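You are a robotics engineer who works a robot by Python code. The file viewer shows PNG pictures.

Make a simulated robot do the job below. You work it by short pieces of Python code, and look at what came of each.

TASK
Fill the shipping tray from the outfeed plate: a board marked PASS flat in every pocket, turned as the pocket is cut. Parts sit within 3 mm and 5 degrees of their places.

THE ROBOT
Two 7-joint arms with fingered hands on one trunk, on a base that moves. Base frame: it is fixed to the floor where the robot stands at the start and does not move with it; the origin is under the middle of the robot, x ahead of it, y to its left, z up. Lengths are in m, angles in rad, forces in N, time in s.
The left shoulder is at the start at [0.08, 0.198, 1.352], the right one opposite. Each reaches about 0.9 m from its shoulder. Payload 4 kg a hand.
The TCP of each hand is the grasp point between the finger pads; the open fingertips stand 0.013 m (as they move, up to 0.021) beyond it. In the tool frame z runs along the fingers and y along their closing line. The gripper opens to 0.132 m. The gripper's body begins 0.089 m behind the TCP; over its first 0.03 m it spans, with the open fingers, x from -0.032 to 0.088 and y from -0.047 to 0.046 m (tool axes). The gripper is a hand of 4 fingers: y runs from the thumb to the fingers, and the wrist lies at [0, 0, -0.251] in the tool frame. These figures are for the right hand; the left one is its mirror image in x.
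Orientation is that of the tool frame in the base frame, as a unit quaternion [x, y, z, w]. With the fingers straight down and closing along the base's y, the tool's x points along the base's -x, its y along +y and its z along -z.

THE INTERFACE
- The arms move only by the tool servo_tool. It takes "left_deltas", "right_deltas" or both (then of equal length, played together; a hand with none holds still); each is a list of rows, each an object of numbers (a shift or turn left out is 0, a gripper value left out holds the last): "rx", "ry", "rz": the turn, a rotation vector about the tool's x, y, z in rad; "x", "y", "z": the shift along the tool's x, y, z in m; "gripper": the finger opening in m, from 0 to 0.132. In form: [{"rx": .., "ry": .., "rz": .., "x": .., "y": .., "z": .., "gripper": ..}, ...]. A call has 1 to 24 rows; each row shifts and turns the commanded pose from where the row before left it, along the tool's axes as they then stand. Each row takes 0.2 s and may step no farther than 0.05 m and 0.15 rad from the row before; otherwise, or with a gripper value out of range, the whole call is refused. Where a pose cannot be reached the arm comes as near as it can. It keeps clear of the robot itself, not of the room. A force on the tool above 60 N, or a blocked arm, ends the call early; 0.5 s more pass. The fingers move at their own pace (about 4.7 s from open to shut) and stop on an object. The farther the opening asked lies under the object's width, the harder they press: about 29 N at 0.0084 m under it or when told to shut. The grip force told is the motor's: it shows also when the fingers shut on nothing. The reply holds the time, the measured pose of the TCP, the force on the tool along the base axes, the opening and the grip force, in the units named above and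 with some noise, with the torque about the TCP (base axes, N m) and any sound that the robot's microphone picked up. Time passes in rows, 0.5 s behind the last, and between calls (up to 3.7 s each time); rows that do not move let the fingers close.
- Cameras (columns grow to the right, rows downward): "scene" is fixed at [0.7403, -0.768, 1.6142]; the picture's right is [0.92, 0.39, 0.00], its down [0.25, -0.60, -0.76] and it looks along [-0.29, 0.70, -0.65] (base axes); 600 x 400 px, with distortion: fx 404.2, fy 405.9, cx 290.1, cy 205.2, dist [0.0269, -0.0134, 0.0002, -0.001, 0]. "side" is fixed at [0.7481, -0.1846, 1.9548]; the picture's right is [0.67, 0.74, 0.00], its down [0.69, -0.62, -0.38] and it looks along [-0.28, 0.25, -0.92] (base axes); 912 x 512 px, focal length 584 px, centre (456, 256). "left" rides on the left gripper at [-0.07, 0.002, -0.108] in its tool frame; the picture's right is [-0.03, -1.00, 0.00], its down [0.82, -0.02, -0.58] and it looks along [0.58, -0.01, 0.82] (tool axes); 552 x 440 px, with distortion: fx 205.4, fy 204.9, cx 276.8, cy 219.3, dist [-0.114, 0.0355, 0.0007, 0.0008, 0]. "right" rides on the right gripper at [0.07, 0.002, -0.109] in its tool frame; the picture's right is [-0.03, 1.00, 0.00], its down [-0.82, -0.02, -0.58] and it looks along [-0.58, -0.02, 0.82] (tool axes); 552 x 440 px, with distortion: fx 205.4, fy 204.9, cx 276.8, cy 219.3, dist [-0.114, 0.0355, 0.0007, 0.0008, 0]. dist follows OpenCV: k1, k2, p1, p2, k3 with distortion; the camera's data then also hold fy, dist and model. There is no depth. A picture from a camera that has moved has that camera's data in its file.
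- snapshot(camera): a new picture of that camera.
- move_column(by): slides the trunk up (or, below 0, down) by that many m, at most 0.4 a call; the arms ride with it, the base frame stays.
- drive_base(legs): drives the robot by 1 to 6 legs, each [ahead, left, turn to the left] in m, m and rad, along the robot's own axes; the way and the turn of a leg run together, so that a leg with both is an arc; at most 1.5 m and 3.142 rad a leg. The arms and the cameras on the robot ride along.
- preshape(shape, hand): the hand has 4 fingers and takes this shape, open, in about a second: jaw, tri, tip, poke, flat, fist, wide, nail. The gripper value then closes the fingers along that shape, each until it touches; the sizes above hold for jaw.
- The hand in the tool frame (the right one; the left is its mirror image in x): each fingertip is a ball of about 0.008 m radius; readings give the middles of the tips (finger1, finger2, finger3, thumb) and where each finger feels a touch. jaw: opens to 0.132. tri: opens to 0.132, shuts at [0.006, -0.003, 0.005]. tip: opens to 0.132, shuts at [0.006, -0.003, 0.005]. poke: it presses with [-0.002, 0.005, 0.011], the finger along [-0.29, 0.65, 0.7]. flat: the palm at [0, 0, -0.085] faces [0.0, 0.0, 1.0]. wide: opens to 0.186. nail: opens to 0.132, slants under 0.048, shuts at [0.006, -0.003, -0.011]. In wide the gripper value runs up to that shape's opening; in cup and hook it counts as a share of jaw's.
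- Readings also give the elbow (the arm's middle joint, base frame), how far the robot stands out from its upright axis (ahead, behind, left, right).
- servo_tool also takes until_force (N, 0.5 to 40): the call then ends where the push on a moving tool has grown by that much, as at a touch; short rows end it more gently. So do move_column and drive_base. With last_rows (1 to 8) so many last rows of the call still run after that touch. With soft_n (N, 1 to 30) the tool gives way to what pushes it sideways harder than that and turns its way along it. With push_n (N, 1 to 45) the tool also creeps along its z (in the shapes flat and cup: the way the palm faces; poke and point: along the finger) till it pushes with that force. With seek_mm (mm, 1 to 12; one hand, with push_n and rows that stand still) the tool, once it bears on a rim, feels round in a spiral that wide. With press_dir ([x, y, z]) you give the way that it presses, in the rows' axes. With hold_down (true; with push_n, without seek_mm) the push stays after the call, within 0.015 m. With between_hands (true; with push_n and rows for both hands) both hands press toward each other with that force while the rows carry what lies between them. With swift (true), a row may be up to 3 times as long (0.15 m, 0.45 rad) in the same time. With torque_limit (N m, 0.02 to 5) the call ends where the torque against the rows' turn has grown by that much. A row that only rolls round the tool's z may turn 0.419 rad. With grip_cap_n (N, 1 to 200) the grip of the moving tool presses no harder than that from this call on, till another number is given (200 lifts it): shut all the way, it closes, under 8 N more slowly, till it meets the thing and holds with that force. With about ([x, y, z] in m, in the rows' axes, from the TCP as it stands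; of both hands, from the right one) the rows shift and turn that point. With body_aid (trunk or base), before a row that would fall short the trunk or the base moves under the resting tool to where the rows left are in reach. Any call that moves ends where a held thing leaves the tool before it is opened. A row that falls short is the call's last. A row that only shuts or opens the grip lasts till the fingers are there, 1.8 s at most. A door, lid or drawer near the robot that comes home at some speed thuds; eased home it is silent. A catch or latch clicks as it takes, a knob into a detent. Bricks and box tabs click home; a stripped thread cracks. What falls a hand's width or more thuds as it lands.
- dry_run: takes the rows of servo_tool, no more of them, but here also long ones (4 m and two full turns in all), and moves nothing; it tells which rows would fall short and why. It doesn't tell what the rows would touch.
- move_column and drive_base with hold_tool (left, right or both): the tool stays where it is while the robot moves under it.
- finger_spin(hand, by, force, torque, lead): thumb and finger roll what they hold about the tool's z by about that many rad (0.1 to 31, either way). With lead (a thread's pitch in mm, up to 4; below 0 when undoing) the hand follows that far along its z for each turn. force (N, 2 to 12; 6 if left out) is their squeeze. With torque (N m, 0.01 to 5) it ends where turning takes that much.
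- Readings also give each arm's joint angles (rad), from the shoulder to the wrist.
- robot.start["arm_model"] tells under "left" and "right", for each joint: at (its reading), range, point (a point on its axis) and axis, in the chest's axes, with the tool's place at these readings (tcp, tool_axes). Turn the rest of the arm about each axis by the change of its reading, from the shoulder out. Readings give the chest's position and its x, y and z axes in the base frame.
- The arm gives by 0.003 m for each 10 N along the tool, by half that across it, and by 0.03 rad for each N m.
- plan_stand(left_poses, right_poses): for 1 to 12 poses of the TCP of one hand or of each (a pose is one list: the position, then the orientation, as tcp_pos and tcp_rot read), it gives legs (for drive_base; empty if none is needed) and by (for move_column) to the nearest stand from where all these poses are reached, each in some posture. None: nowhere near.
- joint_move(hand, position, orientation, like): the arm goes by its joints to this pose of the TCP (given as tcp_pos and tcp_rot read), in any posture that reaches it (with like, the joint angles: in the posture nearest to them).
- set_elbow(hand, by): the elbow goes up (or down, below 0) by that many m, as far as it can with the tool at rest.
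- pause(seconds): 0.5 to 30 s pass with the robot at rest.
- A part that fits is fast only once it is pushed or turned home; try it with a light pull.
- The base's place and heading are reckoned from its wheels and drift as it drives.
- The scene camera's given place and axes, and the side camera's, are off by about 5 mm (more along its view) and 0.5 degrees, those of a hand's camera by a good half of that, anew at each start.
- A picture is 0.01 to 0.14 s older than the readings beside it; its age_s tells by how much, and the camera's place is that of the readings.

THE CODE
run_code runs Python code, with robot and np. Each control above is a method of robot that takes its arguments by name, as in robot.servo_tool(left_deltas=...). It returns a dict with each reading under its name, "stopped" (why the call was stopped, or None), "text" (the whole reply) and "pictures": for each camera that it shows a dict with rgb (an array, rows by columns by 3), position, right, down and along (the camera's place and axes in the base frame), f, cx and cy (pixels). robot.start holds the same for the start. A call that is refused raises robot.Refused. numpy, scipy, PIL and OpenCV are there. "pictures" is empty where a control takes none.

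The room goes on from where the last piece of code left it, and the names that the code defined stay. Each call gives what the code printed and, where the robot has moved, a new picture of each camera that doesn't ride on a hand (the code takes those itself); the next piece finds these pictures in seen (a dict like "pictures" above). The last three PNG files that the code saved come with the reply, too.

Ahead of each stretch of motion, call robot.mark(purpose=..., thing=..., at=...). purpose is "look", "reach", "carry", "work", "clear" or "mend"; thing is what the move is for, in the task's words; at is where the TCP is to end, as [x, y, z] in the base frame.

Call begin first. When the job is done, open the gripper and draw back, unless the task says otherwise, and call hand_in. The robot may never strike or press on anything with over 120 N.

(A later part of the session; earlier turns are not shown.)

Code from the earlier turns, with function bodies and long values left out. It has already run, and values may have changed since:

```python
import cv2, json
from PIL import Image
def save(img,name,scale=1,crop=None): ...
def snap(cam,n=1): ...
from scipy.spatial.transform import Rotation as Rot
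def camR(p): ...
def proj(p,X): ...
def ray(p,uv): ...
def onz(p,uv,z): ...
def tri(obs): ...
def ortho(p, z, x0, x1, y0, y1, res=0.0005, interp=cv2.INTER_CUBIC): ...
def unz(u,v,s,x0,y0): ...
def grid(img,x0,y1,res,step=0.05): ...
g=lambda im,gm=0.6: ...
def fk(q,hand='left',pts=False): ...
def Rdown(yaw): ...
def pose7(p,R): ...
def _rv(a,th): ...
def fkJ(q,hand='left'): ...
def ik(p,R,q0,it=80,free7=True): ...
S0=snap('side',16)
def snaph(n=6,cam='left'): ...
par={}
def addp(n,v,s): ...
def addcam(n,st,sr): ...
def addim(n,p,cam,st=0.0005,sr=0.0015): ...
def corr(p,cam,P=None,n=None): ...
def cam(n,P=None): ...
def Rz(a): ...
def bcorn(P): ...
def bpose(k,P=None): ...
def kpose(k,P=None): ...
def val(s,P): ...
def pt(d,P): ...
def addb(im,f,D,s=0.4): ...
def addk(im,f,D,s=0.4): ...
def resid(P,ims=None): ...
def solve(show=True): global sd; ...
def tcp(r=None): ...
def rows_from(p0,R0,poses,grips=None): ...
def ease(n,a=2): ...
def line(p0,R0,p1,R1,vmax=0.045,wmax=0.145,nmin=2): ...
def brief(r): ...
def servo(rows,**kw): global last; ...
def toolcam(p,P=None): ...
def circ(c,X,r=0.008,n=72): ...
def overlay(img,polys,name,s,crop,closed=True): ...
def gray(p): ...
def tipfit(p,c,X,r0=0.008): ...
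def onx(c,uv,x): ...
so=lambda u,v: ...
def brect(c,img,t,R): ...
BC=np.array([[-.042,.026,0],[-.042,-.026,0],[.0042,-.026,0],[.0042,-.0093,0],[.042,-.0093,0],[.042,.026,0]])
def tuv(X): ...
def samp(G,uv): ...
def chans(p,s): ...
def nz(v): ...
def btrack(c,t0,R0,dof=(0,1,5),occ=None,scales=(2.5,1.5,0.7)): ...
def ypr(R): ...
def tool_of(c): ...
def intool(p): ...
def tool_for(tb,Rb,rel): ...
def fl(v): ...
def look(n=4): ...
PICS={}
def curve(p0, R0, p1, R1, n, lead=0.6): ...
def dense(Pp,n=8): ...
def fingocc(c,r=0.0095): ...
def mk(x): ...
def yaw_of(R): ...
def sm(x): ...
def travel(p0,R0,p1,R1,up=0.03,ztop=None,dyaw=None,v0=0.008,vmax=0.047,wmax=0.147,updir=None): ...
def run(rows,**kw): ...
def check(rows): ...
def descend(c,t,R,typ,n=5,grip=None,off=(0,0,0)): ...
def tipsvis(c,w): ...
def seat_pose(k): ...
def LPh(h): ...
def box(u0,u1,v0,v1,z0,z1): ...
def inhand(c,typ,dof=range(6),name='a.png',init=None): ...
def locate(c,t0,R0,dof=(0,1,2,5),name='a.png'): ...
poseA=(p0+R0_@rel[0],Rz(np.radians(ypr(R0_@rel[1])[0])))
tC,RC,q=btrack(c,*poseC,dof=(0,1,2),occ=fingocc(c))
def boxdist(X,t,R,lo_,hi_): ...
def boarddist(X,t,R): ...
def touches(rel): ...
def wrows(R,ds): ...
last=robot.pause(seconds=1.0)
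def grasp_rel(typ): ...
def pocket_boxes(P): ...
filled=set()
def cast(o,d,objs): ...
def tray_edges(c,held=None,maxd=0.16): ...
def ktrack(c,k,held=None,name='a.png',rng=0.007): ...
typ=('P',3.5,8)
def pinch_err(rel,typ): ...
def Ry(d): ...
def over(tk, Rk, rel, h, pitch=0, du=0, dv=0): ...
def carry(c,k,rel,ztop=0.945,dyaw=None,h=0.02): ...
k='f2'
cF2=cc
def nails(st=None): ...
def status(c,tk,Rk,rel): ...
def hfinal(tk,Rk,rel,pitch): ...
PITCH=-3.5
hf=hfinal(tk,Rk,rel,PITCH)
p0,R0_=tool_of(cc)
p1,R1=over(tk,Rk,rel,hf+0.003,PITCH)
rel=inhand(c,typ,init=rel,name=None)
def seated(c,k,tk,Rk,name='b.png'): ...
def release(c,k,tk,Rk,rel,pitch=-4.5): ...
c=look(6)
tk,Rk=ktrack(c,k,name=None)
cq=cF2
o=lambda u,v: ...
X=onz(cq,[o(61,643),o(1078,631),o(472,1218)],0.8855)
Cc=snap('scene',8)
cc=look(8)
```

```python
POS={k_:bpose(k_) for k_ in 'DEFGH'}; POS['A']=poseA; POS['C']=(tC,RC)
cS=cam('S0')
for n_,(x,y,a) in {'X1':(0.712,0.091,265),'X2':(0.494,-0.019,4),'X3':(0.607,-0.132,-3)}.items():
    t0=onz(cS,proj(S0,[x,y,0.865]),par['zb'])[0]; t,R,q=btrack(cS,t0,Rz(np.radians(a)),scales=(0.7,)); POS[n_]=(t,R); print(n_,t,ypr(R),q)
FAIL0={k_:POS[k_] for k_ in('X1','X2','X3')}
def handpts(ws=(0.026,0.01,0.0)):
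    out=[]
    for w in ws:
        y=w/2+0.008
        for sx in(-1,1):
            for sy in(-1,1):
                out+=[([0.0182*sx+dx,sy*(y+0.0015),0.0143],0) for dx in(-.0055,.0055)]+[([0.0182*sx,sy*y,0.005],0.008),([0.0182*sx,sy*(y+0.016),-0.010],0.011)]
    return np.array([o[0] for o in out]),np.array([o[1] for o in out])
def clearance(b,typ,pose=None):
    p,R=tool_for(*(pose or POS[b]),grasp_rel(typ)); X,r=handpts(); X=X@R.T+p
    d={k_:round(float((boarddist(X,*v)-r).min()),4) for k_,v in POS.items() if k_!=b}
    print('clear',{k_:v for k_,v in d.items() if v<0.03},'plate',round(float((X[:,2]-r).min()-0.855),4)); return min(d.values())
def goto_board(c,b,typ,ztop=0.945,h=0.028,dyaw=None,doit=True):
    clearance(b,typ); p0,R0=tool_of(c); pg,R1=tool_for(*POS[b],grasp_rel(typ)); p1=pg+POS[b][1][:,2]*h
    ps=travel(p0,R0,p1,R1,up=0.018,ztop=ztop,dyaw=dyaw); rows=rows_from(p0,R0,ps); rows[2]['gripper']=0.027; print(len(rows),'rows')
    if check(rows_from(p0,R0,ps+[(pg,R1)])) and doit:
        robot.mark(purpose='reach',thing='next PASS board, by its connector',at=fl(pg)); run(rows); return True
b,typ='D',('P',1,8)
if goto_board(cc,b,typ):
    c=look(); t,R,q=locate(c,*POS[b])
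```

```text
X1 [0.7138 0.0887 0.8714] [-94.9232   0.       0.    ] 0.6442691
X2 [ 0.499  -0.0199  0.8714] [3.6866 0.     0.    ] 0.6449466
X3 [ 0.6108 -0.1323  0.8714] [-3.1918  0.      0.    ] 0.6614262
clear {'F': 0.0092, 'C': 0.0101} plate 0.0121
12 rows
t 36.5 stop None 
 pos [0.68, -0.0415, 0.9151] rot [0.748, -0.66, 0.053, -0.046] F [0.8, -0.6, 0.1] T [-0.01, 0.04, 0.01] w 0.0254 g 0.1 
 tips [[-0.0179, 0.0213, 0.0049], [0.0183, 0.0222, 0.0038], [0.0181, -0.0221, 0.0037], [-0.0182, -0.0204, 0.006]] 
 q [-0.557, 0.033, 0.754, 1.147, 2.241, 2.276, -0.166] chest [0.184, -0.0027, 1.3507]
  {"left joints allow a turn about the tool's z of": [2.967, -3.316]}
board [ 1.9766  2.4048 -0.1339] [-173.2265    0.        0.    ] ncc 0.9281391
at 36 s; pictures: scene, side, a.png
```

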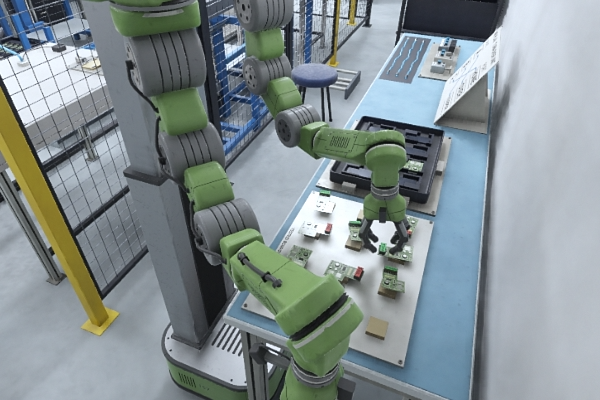

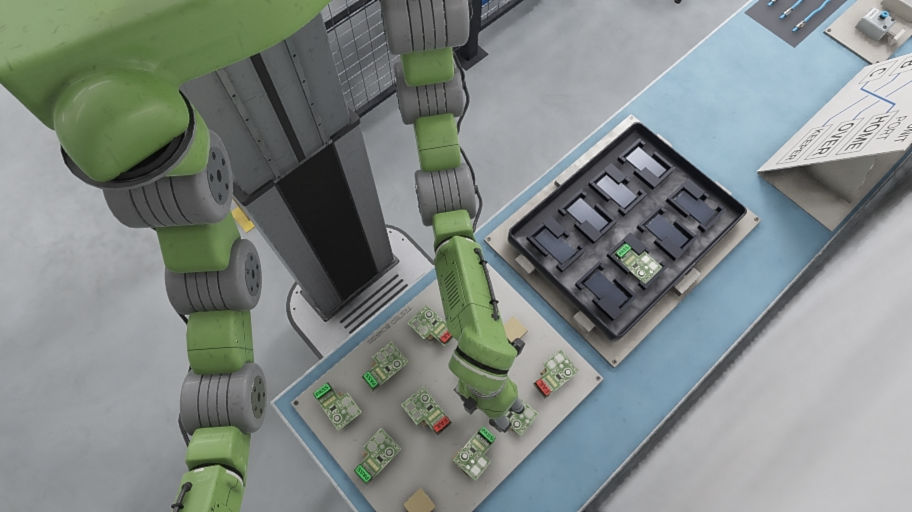

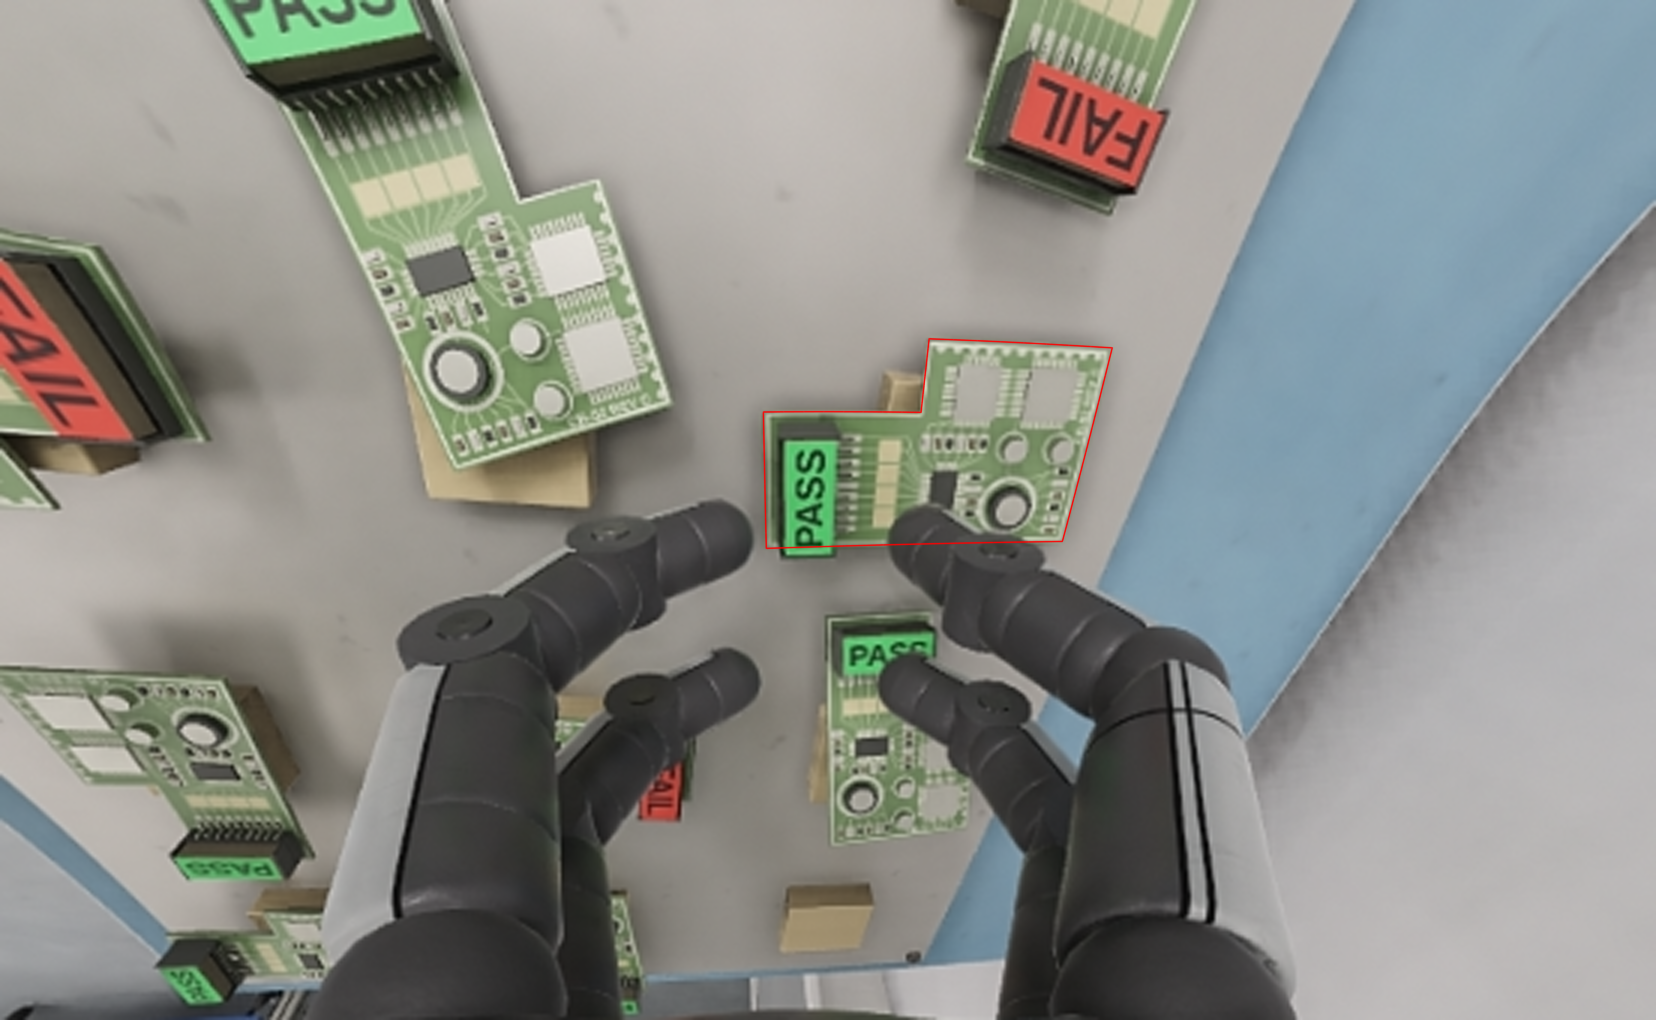

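```python
for k_ in 'CF':
    t_,R_,q=btrack(c,*POS[k_],dof=range(6),occ=fingocc(c)); print(k_,(t_-POS[k_][0])*1000,ypr(R_),q)
    if q>0.75: POS[k_]=(t_,R_)
rows,p1=descend(c,t,R,typ,n=4,off=(0,0,-0.0005)); servo(rows)
c=look(); rel=inhand(c,typ); touches(rel)
```

```text
C [ 2.1929  0.1428 -0.7122] [111.6148  11.9039   5.0557] 0.86742646
F [ 2.3601  1.8772 -0.8677] [97.2772 19.8435  1.6686] 0.89274365
t 37.7 stop None 
 pos [0.68, -0.0396, 0.8864] rot [0.745, -0.664, 0.054, -0.046] F [-0.2, 0.2, -0.1] T [-0.01, 0.03, -0.02] w 0.0254 g 0.0 
 tips [[-0.0179, 0.0213, 0.0049], [0.0183, 0.0222, 0.0038], [0.0181, -0.0221, 0.0037], [-0.0182, -0.0204, 0.006]] 
 q [-0.548, 0.047, 0.677, 1.145, 2.311, 2.171, -0.112] chest [0.1841, -0.0026, 1.3507]
  {"left joints allow a turn about the tool's z of": [2.967, -3.142]}
board off nominal at pinch (u,v,up) mm [ 1.8124 -0.1325  0.2608] ypr [0.1199 0.3872 0.4107] ncc 0.852
at 38 s; pictures: scene, side, a.png
```

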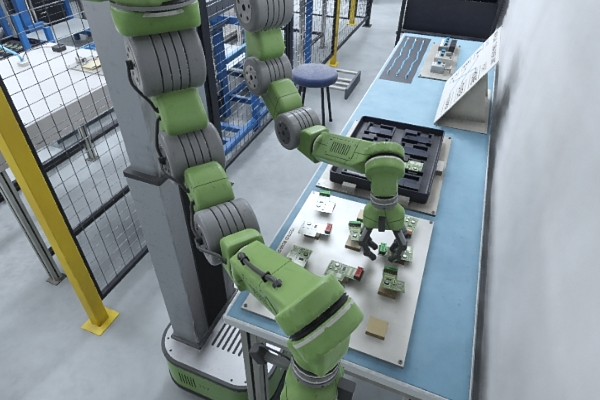

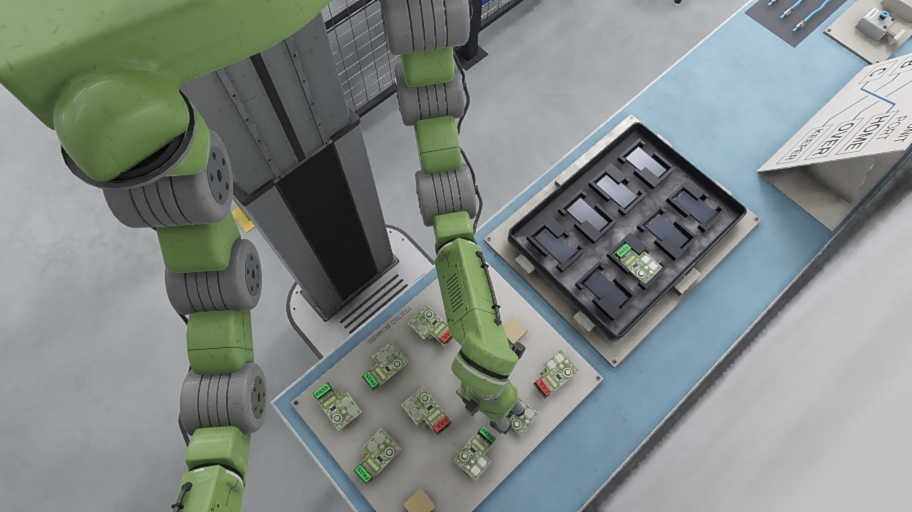

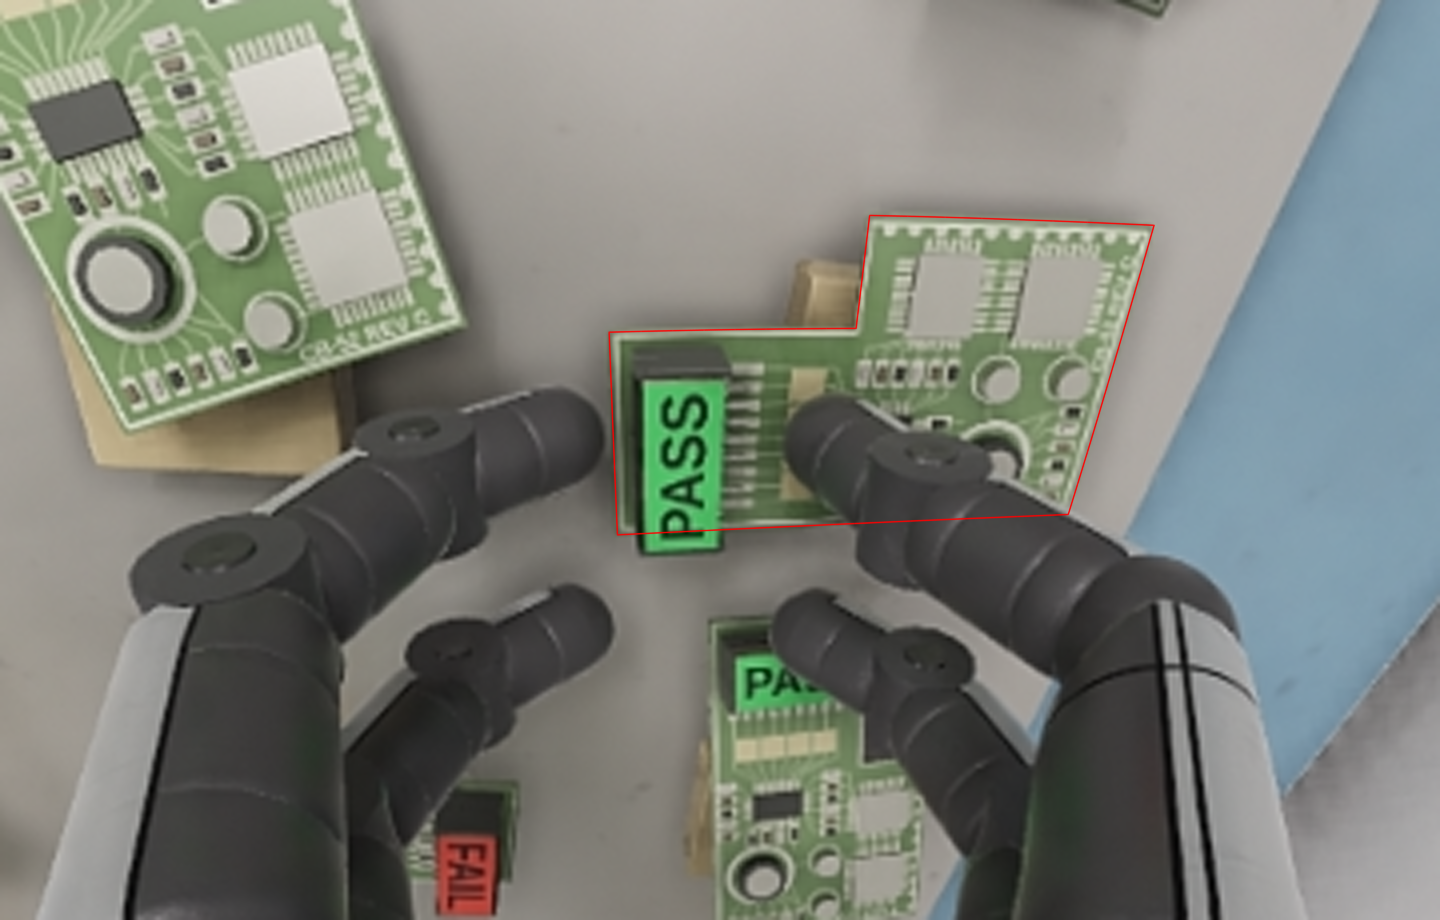

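```python
def close(rel,typ):
    e=pinch_err(rel,typ); rows=[{'gripper':0.004},{}]
    if abs(e[1])>0.0012 or abs(e[2])>0.0006: rows=[{'y':float(e[1]*0.7),'z':float(e[2]),'gripper':0.022}]+rows
    servo(rows,grip_cap_n=4)
    c=look(); rel=inhand(c,typ,init=rel,name='b.png'); touches(rel)
    t0,R0=grasp_rel(typ); e=R0.T@pinch_err(rel,typ); tt=last.get('left_touch',[None]*4)
    ok=last['left_grip_force']>2.5 and bool(tt[0]) and bool(tt[3]) and e[2]>-0.0016 and not last['stopped']
    print('grip ok',ok); return c,rel,ok
KOFF=np.array([0.001,0.0005,0.0015])
k='f4'
c,rel,ok=close(rel,typ)
if ok and carry(c,k,rel):
    del POS[b]
    c=look(6); rel=inhand(c,typ,init=rel,name=None); touches(rel); tk,Rk=ktrack(c,k,rel); status(c,tk,Rk,rel)
```

```text
t 39.4 stop None 
 pos [0.6798, -0.0405, 0.8874] rot [0.745, -0.664, 0.054, -0.046] F [-0.4, -0.5, 0.6] T [0.01, 0.01, 0.01] w 0.0077 g 4.1 
 tips [[-0.018, 0.0157, 0.0054], [0.0179, 0.008, 0.003], [0.0178, -0.0071, 0.0038], [-0.0182, -0.0109, 0.0052]] 
 q [-0.55, 0.044, 0.681, 1.15, 2.309, 2.173, -0.112] chest [0.1839, -0.0024, 1.3507]
  {'left_mean force': [0.1, -0.46, 0.59], 'left_touch': [[-0.0179, 0.0089, 0.0062], None, None, [-0.0183, -0.0061, 0.0063]], 'right_mean force': [0.3, -0.01, 0.07], "left joints allow a turn about the tool's z of": [2.967, -3.142]}
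board off nominal at pinch (u,v,up) mm [ 1.3655 -0.1656 -1.1751] ypr [-0.0722  3.8837  0.8851] ncc 0.892
 touch in board frame [38.8487  5.984   7.3419]
 touch in board frame [23.8803  5.5821  8.3183]
grip ok True
16 rows
rim clearance 0.03237801355520509
t 43.7 stop None 
 pos [0.6451, 0.5305, 0.9238] rot [-0.705, 0.708, -0.027, 0.027] F [0.9, -0.3, -0.3] T [-0.03, 0.01, -0.02] w 0.0081 g 3.6 
 tips [[-0.018, 0.0157, 0.0054], [0.0179, 0.008, 0.003], [0.0178, -0.0071, 0.0038], [-0.0175, -0.0105, 0.0048]] 
 q [0.745, 0.147, 0.88, 0.801, 2.414, 2.208, -1.517] chest [0.1849, -0.0004, 1.3548]
  {'left_touch': [[-0.0179, 0.0093, 0.0071], None, None, [-0.0193, -0.0063, 0.007]], "left joints allow a turn about the tool's z of": [1.571, -4.712]}
board off nominal at pinch (u,v,up) mm [ 1.2984 -0.1564 -1.1568] ypr [-0.2465  3.8928  0.6941] ncc 0.893
 touch in board frame [39.25    6.0053  6.4044]
 touch in board frame [23.7016  4.5519  7.6152]
pocket f4 shift mm [2.0812 0.0823 1.9197] turn deg [-0.0202 -0.161  -0.1253] n 242 / 307 res px 0.19
corner offsets from place (u,v) and height over wall top, mm
 [[-3.  -3.4 -3.4 -3.2 -3.2 -3. ]
 [ 0.6  0.6  0.3  0.3  0.   0. ]
 [21.9 22.3 22.1 22.  21.8 21.6]] 
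 nails z [20.  20.  22.9 22.9 23.5 23.5 22.8 22.8]
at 44 s; pictures: scene, side, b.png, a.png
```

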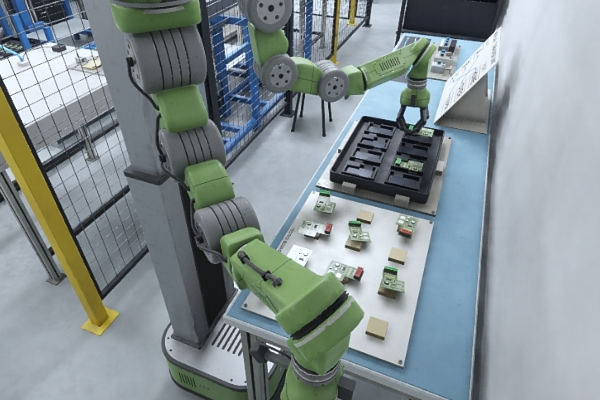

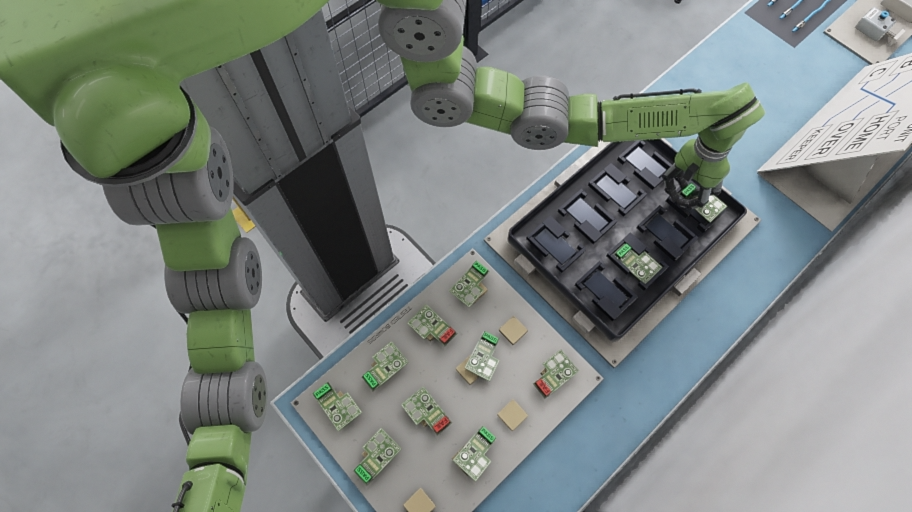

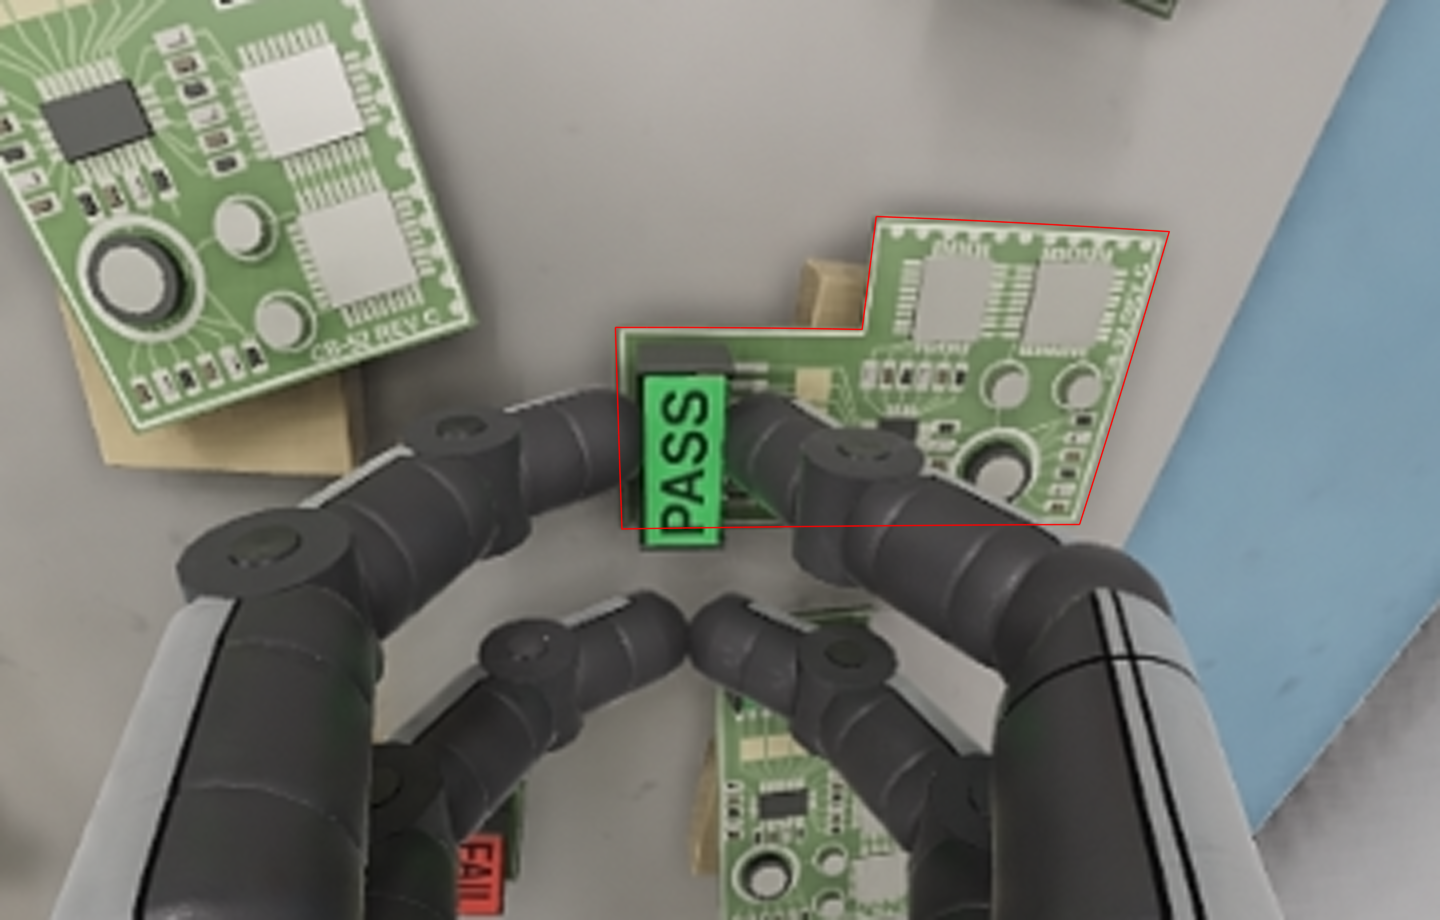

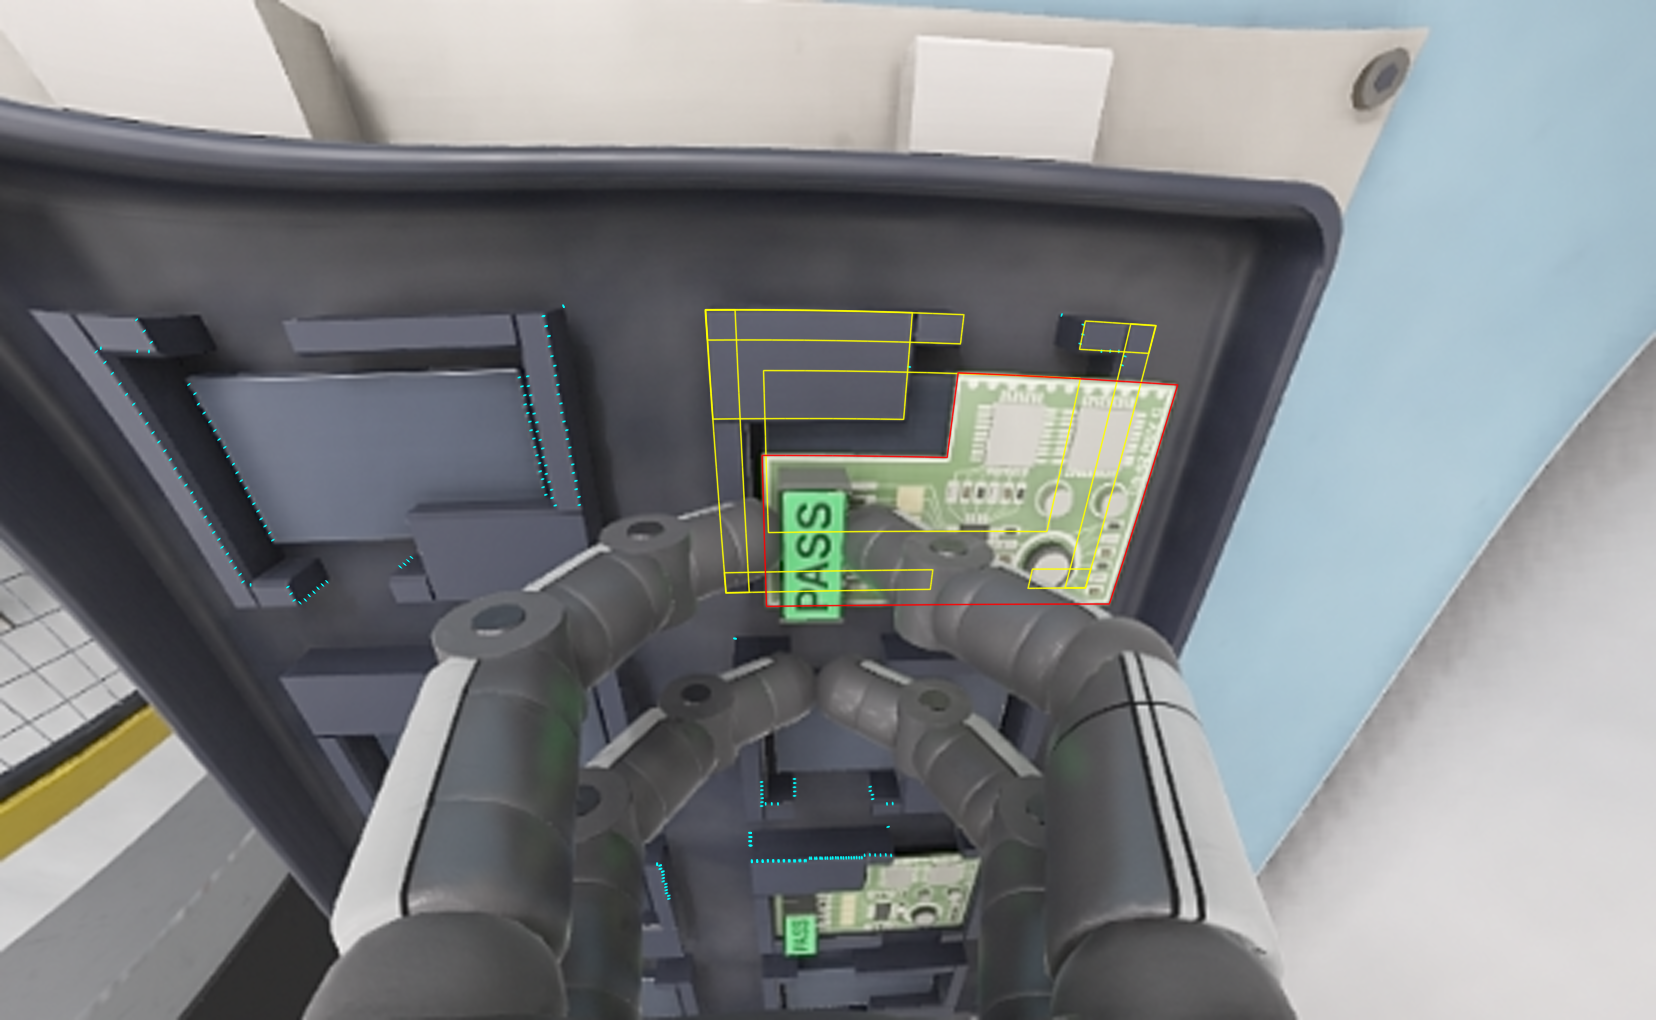

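```python
PITCH=-3
def kview(c,tk,Rk,rel=None,name='a.png'):
    # rectified view at wall-top level with the pocket's corners marked
    top=par['zt']-par['zs']-0.0016; res=0.000125
    sg=1 if Rk[0,0]>0 else -1
    u,v=np.meshgrid(np.arange(-0.07,0.07,res),np.arange(0.045,-0.045,-res)); uv=proj(c,np.stack([sg*u,sg*v,0*u+top],-1)@Rk.T+tk).astype(np.float32)
    im=cv2.remap(c['rgb'].astype(np.float32),uv[...,0],uv[...,1],cv2.INTER_CUBIC); im=(255*np.tanh(np.clip(im-10,0,255)/110)).astype(np.uint8)
    for s in 'ao bo,ao -bo,-ao bo,-ao -bo,ai bi,-ai bi,-ai -bi,ku kv,ai kv,g0 bi,g0 bo,g1 bi,g1 bo,g0 -bi,g0 -bo,g1 -bi,g1 -bo'.split(','):
        a,b_=[val(x,par)*sg for x in s.split()]; cv2.drawMarker(im,(int(round((a+0.07)/res)),int(round((0.045-b_)/res))),(255,255,0),0,9,1)
    Image.fromarray(im).save(name)
def to_mouth(c,k,tk,Rk,rel,typ):
    hf=hfinal(tk,Rk,rel,PITCH); p0,R0=tool_of(c); p1,R1=over(tk,Rk,rel,hf+0.003,PITCH)
    servo(rows_from(p0,R0,curve(p0,R0,p1,R1,4,lead=0.8)))
    c=look(6); rel=inhand(c,typ,init=rel,name=None); tk,Rk=ktrack(c,k,rel,name=None); status(c,tk,Rk,rel); kview(c,tk,Rk)
    return c,tk,Rk,rel
c,tk,Rk,rel=to_mouth(c,k,tk,Rk,rel,typ)
```

```text
t 44.9 stop None 
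 pos [0.6436, 0.5303, 0.907] rot [0.709, -0.705, 0.009, -0.006] F [-1.6, -0.8, -0.7] T [0.0, 0.02, 0.01] w 0.0081 g 3.9 
 tips [[-0.018, 0.0157, 0.0054], [0.0179, 0.008, 0.003], [0.0178, -0.0071, 0.0038], [-0.0175, -0.0105, 0.0048]] 
 q [0.73, 0.201, 0.824, 0.747, 2.391, 2.187, -1.489] chest [0.1848, -0.0005, 1.3548]
  {'left_touch': [[-0.0172, 0.0086, 0.0074], None, None, [-0.0191, -0.006, 0.0057]], "left joints allow a turn about the tool's z of": [1.571, -4.538]}
board off nominal at pinch (u,v,up) mm [ 1.3119 -0.1956 -1.1059] ypr [-0.277   3.8258  0.7152] ncc 0.892
pocket f4 shift mm [1.3048 0.0878 0.9957] turn deg [ 0.0218 -0.0734  0.0238] n 341 / 410 res px 0.18
corner offsets from place (u,v) and height over wall top, mm
 [[-0.5 -0.4 -0.5 -0.5 -0.6 -0.6]
 [-1.  -1.  -1.  -1.  -1.  -1. ]
 [ 0.8  0.8  3.4  3.4  5.4  5.4]] 
 nails z [3.9 3.9 6.5 6.6 6.1 6.1 5.  5. ]
at 45 s; pictures: scene, side, a.png
```

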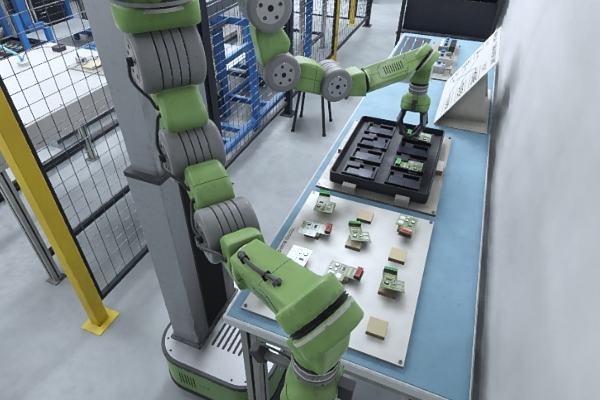

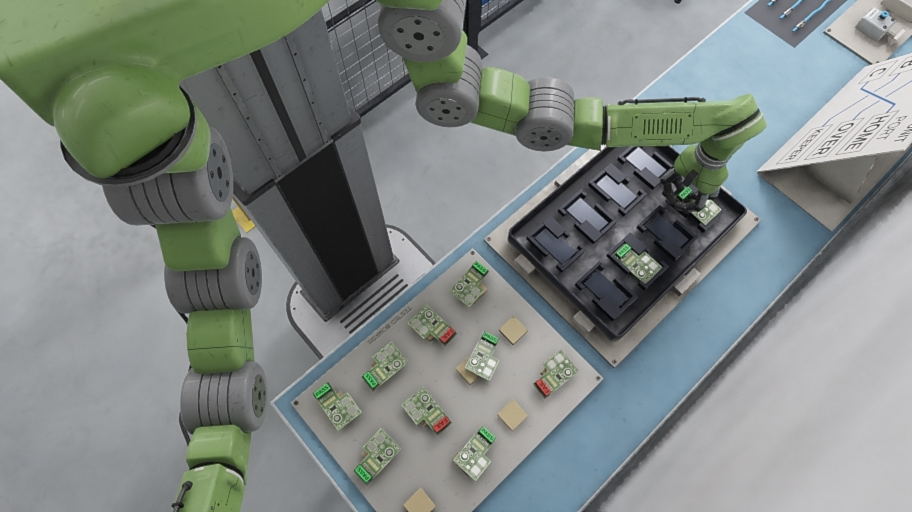

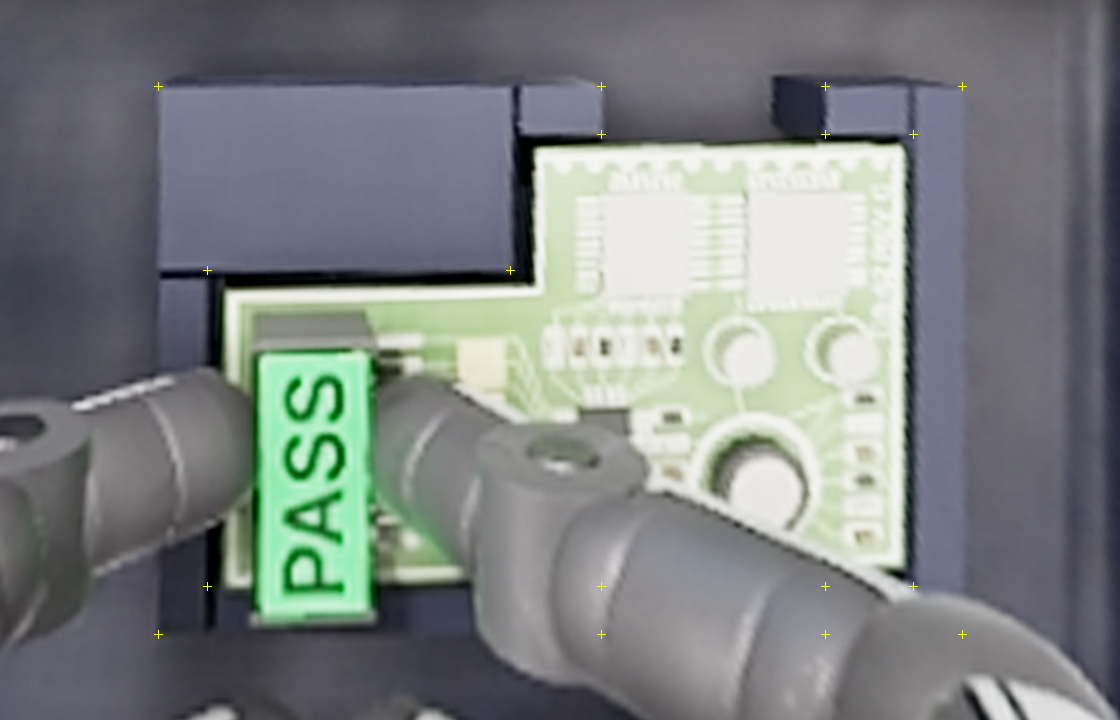

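```python
def finish(c,k,tk,Rk,rel):
    p0,R0=tool_of(c); p1,R1=over(tk,Rk,rel,hfinal(tk,Rk,rel,PITCH),PITCH)
    servo(rows_from(p0,R0,line(p0,R0,p1,R1))+[{'gripper':0.026}])
    c=look(6); filled.add(k); tk,Rk=ktrack(c,k,name=None); seated(c,k,tk+[0,0,0.004],Rk,name=None); kview(c,tk,Rk,name='b.png')
    return c
c=finish(c,k,tk,Rk,rel)
for typ in(('Q',0,8),('Q',0,6)): goto_board(c,'H',typ,doit=False)
```

```text
t 46.8 stop None 
 pos [0.6426, 0.5301, 0.9027] rot [0.709, -0.705, 0.008, -0.006] F [-0.1, -1.2, 0.1] T [-0.01, -0.01, -0.01] w 0.0263 g 0.0 
 tips [[-0.0176, 0.0234, 0.0059], [0.0186, 0.0209, 0.0046], [0.0172, -0.0196, 0.0052], [-0.0177, -0.0212, 0.0051]] 
 q [0.73, 0.192, 0.819, 0.754, 2.396, 2.178, -1.482] chest [0.1849, -0.0005, 1.3548]
  {"left joints allow a turn about the tool's z of": [1.571, -4.538]}
pocket f4 shift mm [ 0.553  -0.7473 -1.1594] turn deg [-0.2552  0.1072 -0.0771] n 384 / 471 res px 0.26
seated f4 off (u,v,up) mm [-1.2013  0.1644  0.1953] ypr [ 0.0585  0.1497 -0.4559] ncc 0.89
clear {} plate 0.0122
21 rows
clear {} plate 0.0129
21 rows
at 47 s; pictures: scene, side, b.png
```

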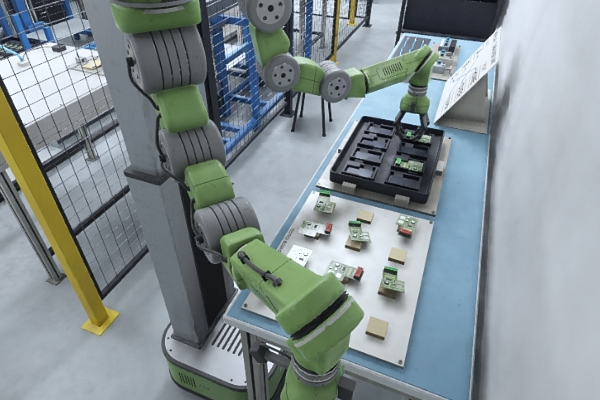

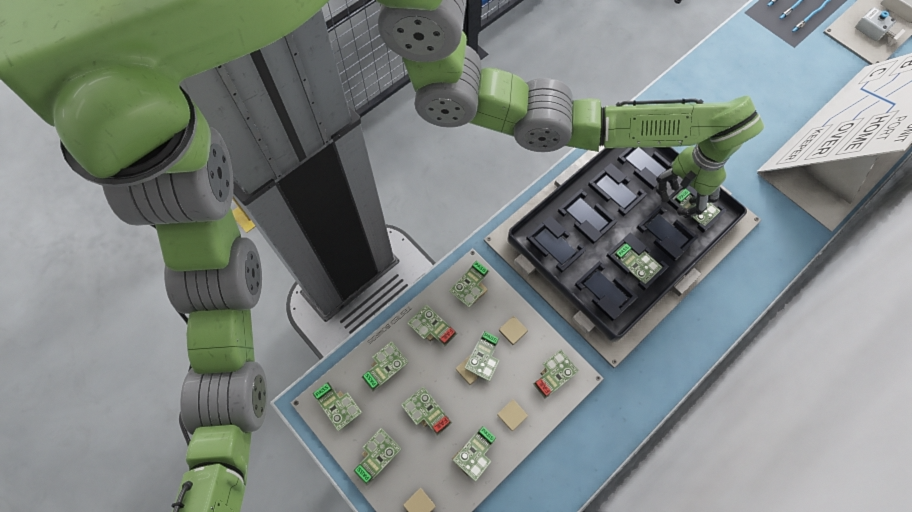

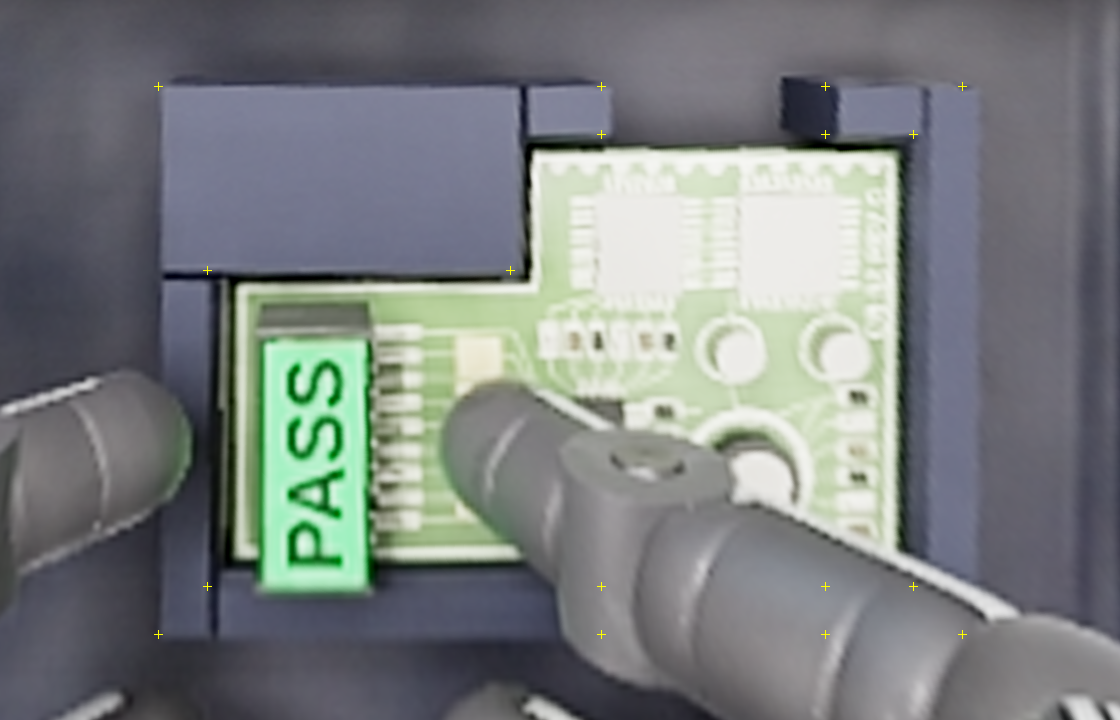

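```python
_te=tray_edges
def tray_edges(c,held=None,maxd=0.16):
    X,nn,ID=_te(c,held,maxd); M=np.zeros((440,552),np.uint8)
    for k_ in filled:
        t,R=seat_pose(k_); Pp=dense(BC)@R.T+t+[0,0,0.003]; cc_=(Pp-c['position'])@camR(c).T
        if (cc_[:,2]>0.02).all(): cv2.fillPoly(M,[np.clip(proj(c,Pp),-3000,3000).astype(np.int32)],1)
    ok=samp(cv2.dilate(M,np.ones((15,15),np.uint8)).astype(np.float32),proj(c,X))<0.01
    return X[ok],nn[ok],ID[ok]
tk,Rk=ktrack(c,k,name=None); seated(c,k,tk+[0,0,0.004],Rk,name=None); kview(c,tk,Rk,name='b.png')
goto_board(c,'G',('P',0,8),doit=False)
```

```text
pocket f4 shift mm [ 1.1467 -0.6084  0.3463] turn deg [ 0.0481 -0.0903 -0.1528] n 339 / 421 res px 0.18
seated f4 off (u,v,up) mm [-0.6063  0.3024 -1.3127] ypr [ 0.1346 -0.0485 -0.1532] ncc 0.89
clear {} plate 0.0122
21 rows
left hand would fall short: row 20, 21 (row 20: the arm would meet the other arm; short by 0.031 m and 0.0 rad; no clear posture reaches the last pose from here; it does with the base -0.1 m ahead and 0.0 to the left; it does with the tool turned by [-0.262, 0.017, -0.035] rad about the base axes; with body_aid the robot looks for a place from which the rows are in reach)
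left fingertips at the last pose, as now bent (base frame): [[0.436, -0.243, 0.881], [0.436, -0.28, 0.882], [0.477, -0.282, 0.888], [0.479, -0.246, 0.888]]
at 47 s; pictures: scene, side, b.png
```

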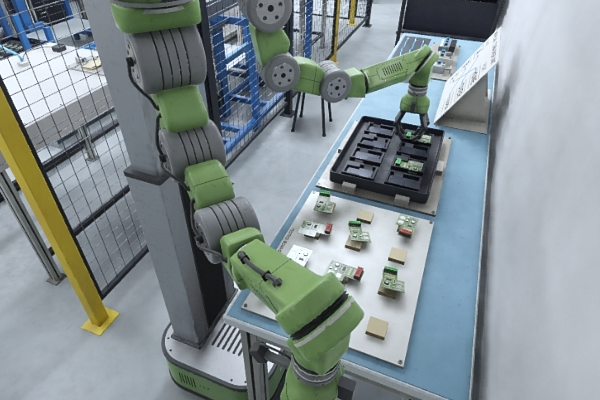

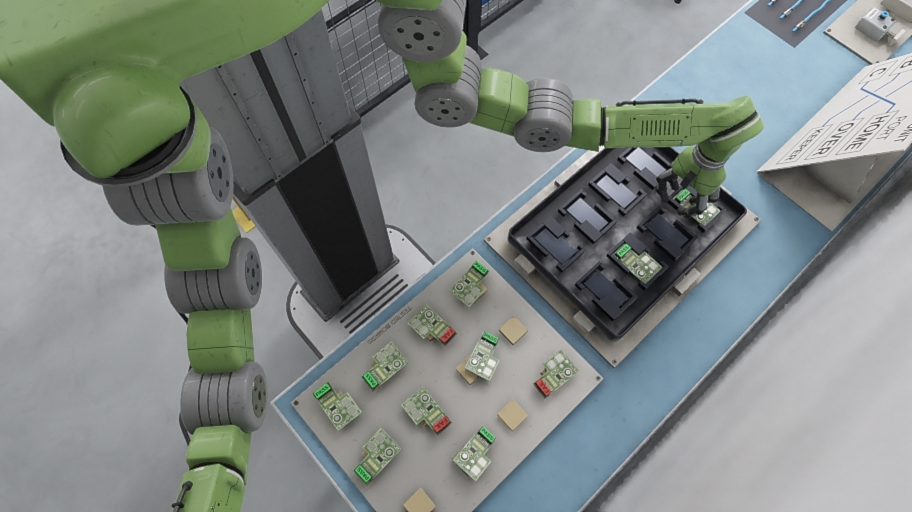

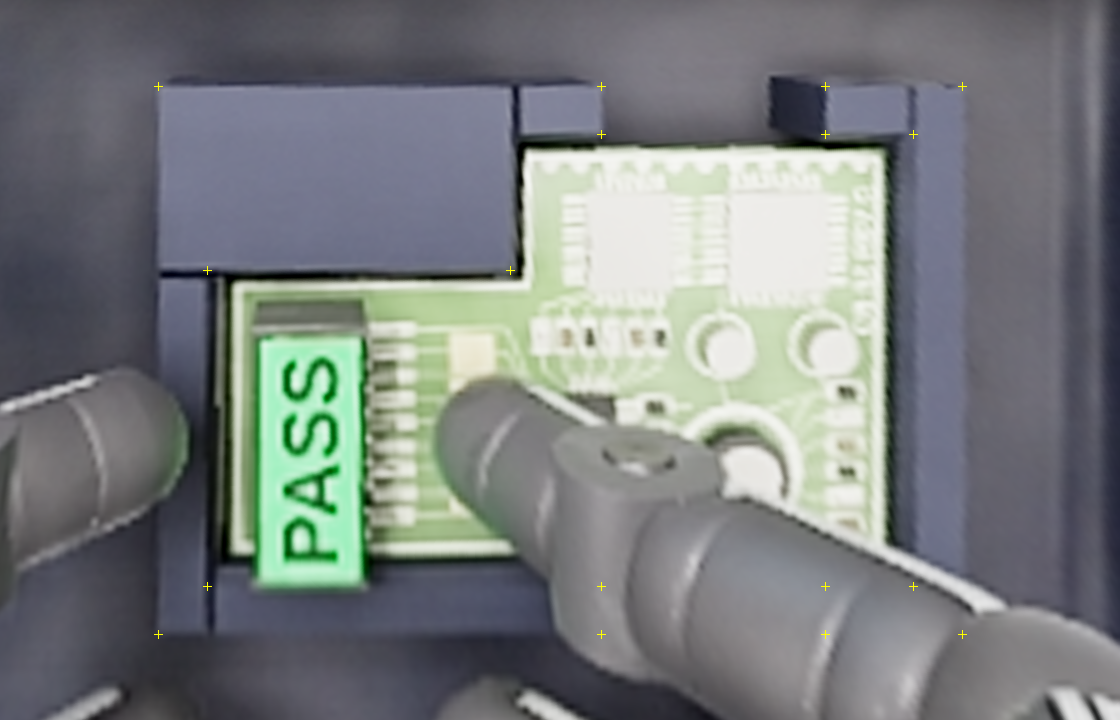

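```python
b,typ='G',('P',0,8)
p0,R0_=tool_of(c); pg,R1=tool_for(*POS[b],grasp_rel(typ)); p1=pg+[0,0.0015,0.028]
ps=travel(p0,R0_,p1,R1,up=0.018,ztop=0.945); rows=rows_from(p0,R0_,ps); n=len(rows)
pr=np.array(last['right_tcp_pos']); Rr=Rot.from_quat(last['right_tcp_rot']).as_matrix(); sh=np.array([0.262,-0.197,0])
ang=np.r_[ease(12),np.ones(n-12)]*np.radians(-38)
rps=[(sh+Rz(a)@(pr-sh),Rz(a)@Rr) for a in ang]; rrows=rows_from(pr,Rr,rps); print(rps[-1][0])
d=robot.dry_run(left_deltas=rows_from(p0,R0_,ps+[(pg,R1)]),right_deltas=rrows+[{'x':0.0}])['text']; print(d)
if d.startswith('every row'):
    robot.mark(purpose='reach',thing='next PASS board, by its connector',at=fl(pg))
    servo(rows,right_deltas=rrows); c=look(); t,R,q=locate(c,*POS[b])
```

```text
[ 0.384  -0.6951  0.9862]
every row is in reach
left fingertips at the last pose, as now bent (base frame): [[0.436, -0.243, 0.881], [0.436, -0.28, 0.882], [0.477, -0.282, 0.888], [0.479, -0.246, 0.888]]
right fingertips at the last pose, as now bent (base frame): [[0.413, -0.625, 0.983], [0.442, -0.647, 0.982], [0.351, -0.764, 0.982], [0.322, -0.742, 0.982]]
t 52.6 stop None 
 pos [0.4564, -0.2591, 0.9184] rot [-0.687, 0.723, -0.05, 0.046] F [-0.3, 0.2, -0.3] T [0.01, 0.0, 0.01] w 0.0256 g 0.0 
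 tips [[-0.018, 0.0212, 0.0057], [0.0186, 0.0209, 0.0046], [0.0174, -0.021, 0.0043], [-0.0177, -0.0212, 0.0051]] 
 q [-1.229, 0.305, 0.37, 1.288, 2.061, 2.45, 0.185] chest [0.1832, -0.0042, 1.3542]
  {"left joints allow a turn about the tool's z of": [3.491, -2.793], "right joints allow a turn about the tool's z of": [3.316, -3.142]}
board [-0.7985  2.9269  0.1598] [176.1965   0.       0.    ] ncc 0.92903984
at 53 s; pictures: scene, side, a.png
```

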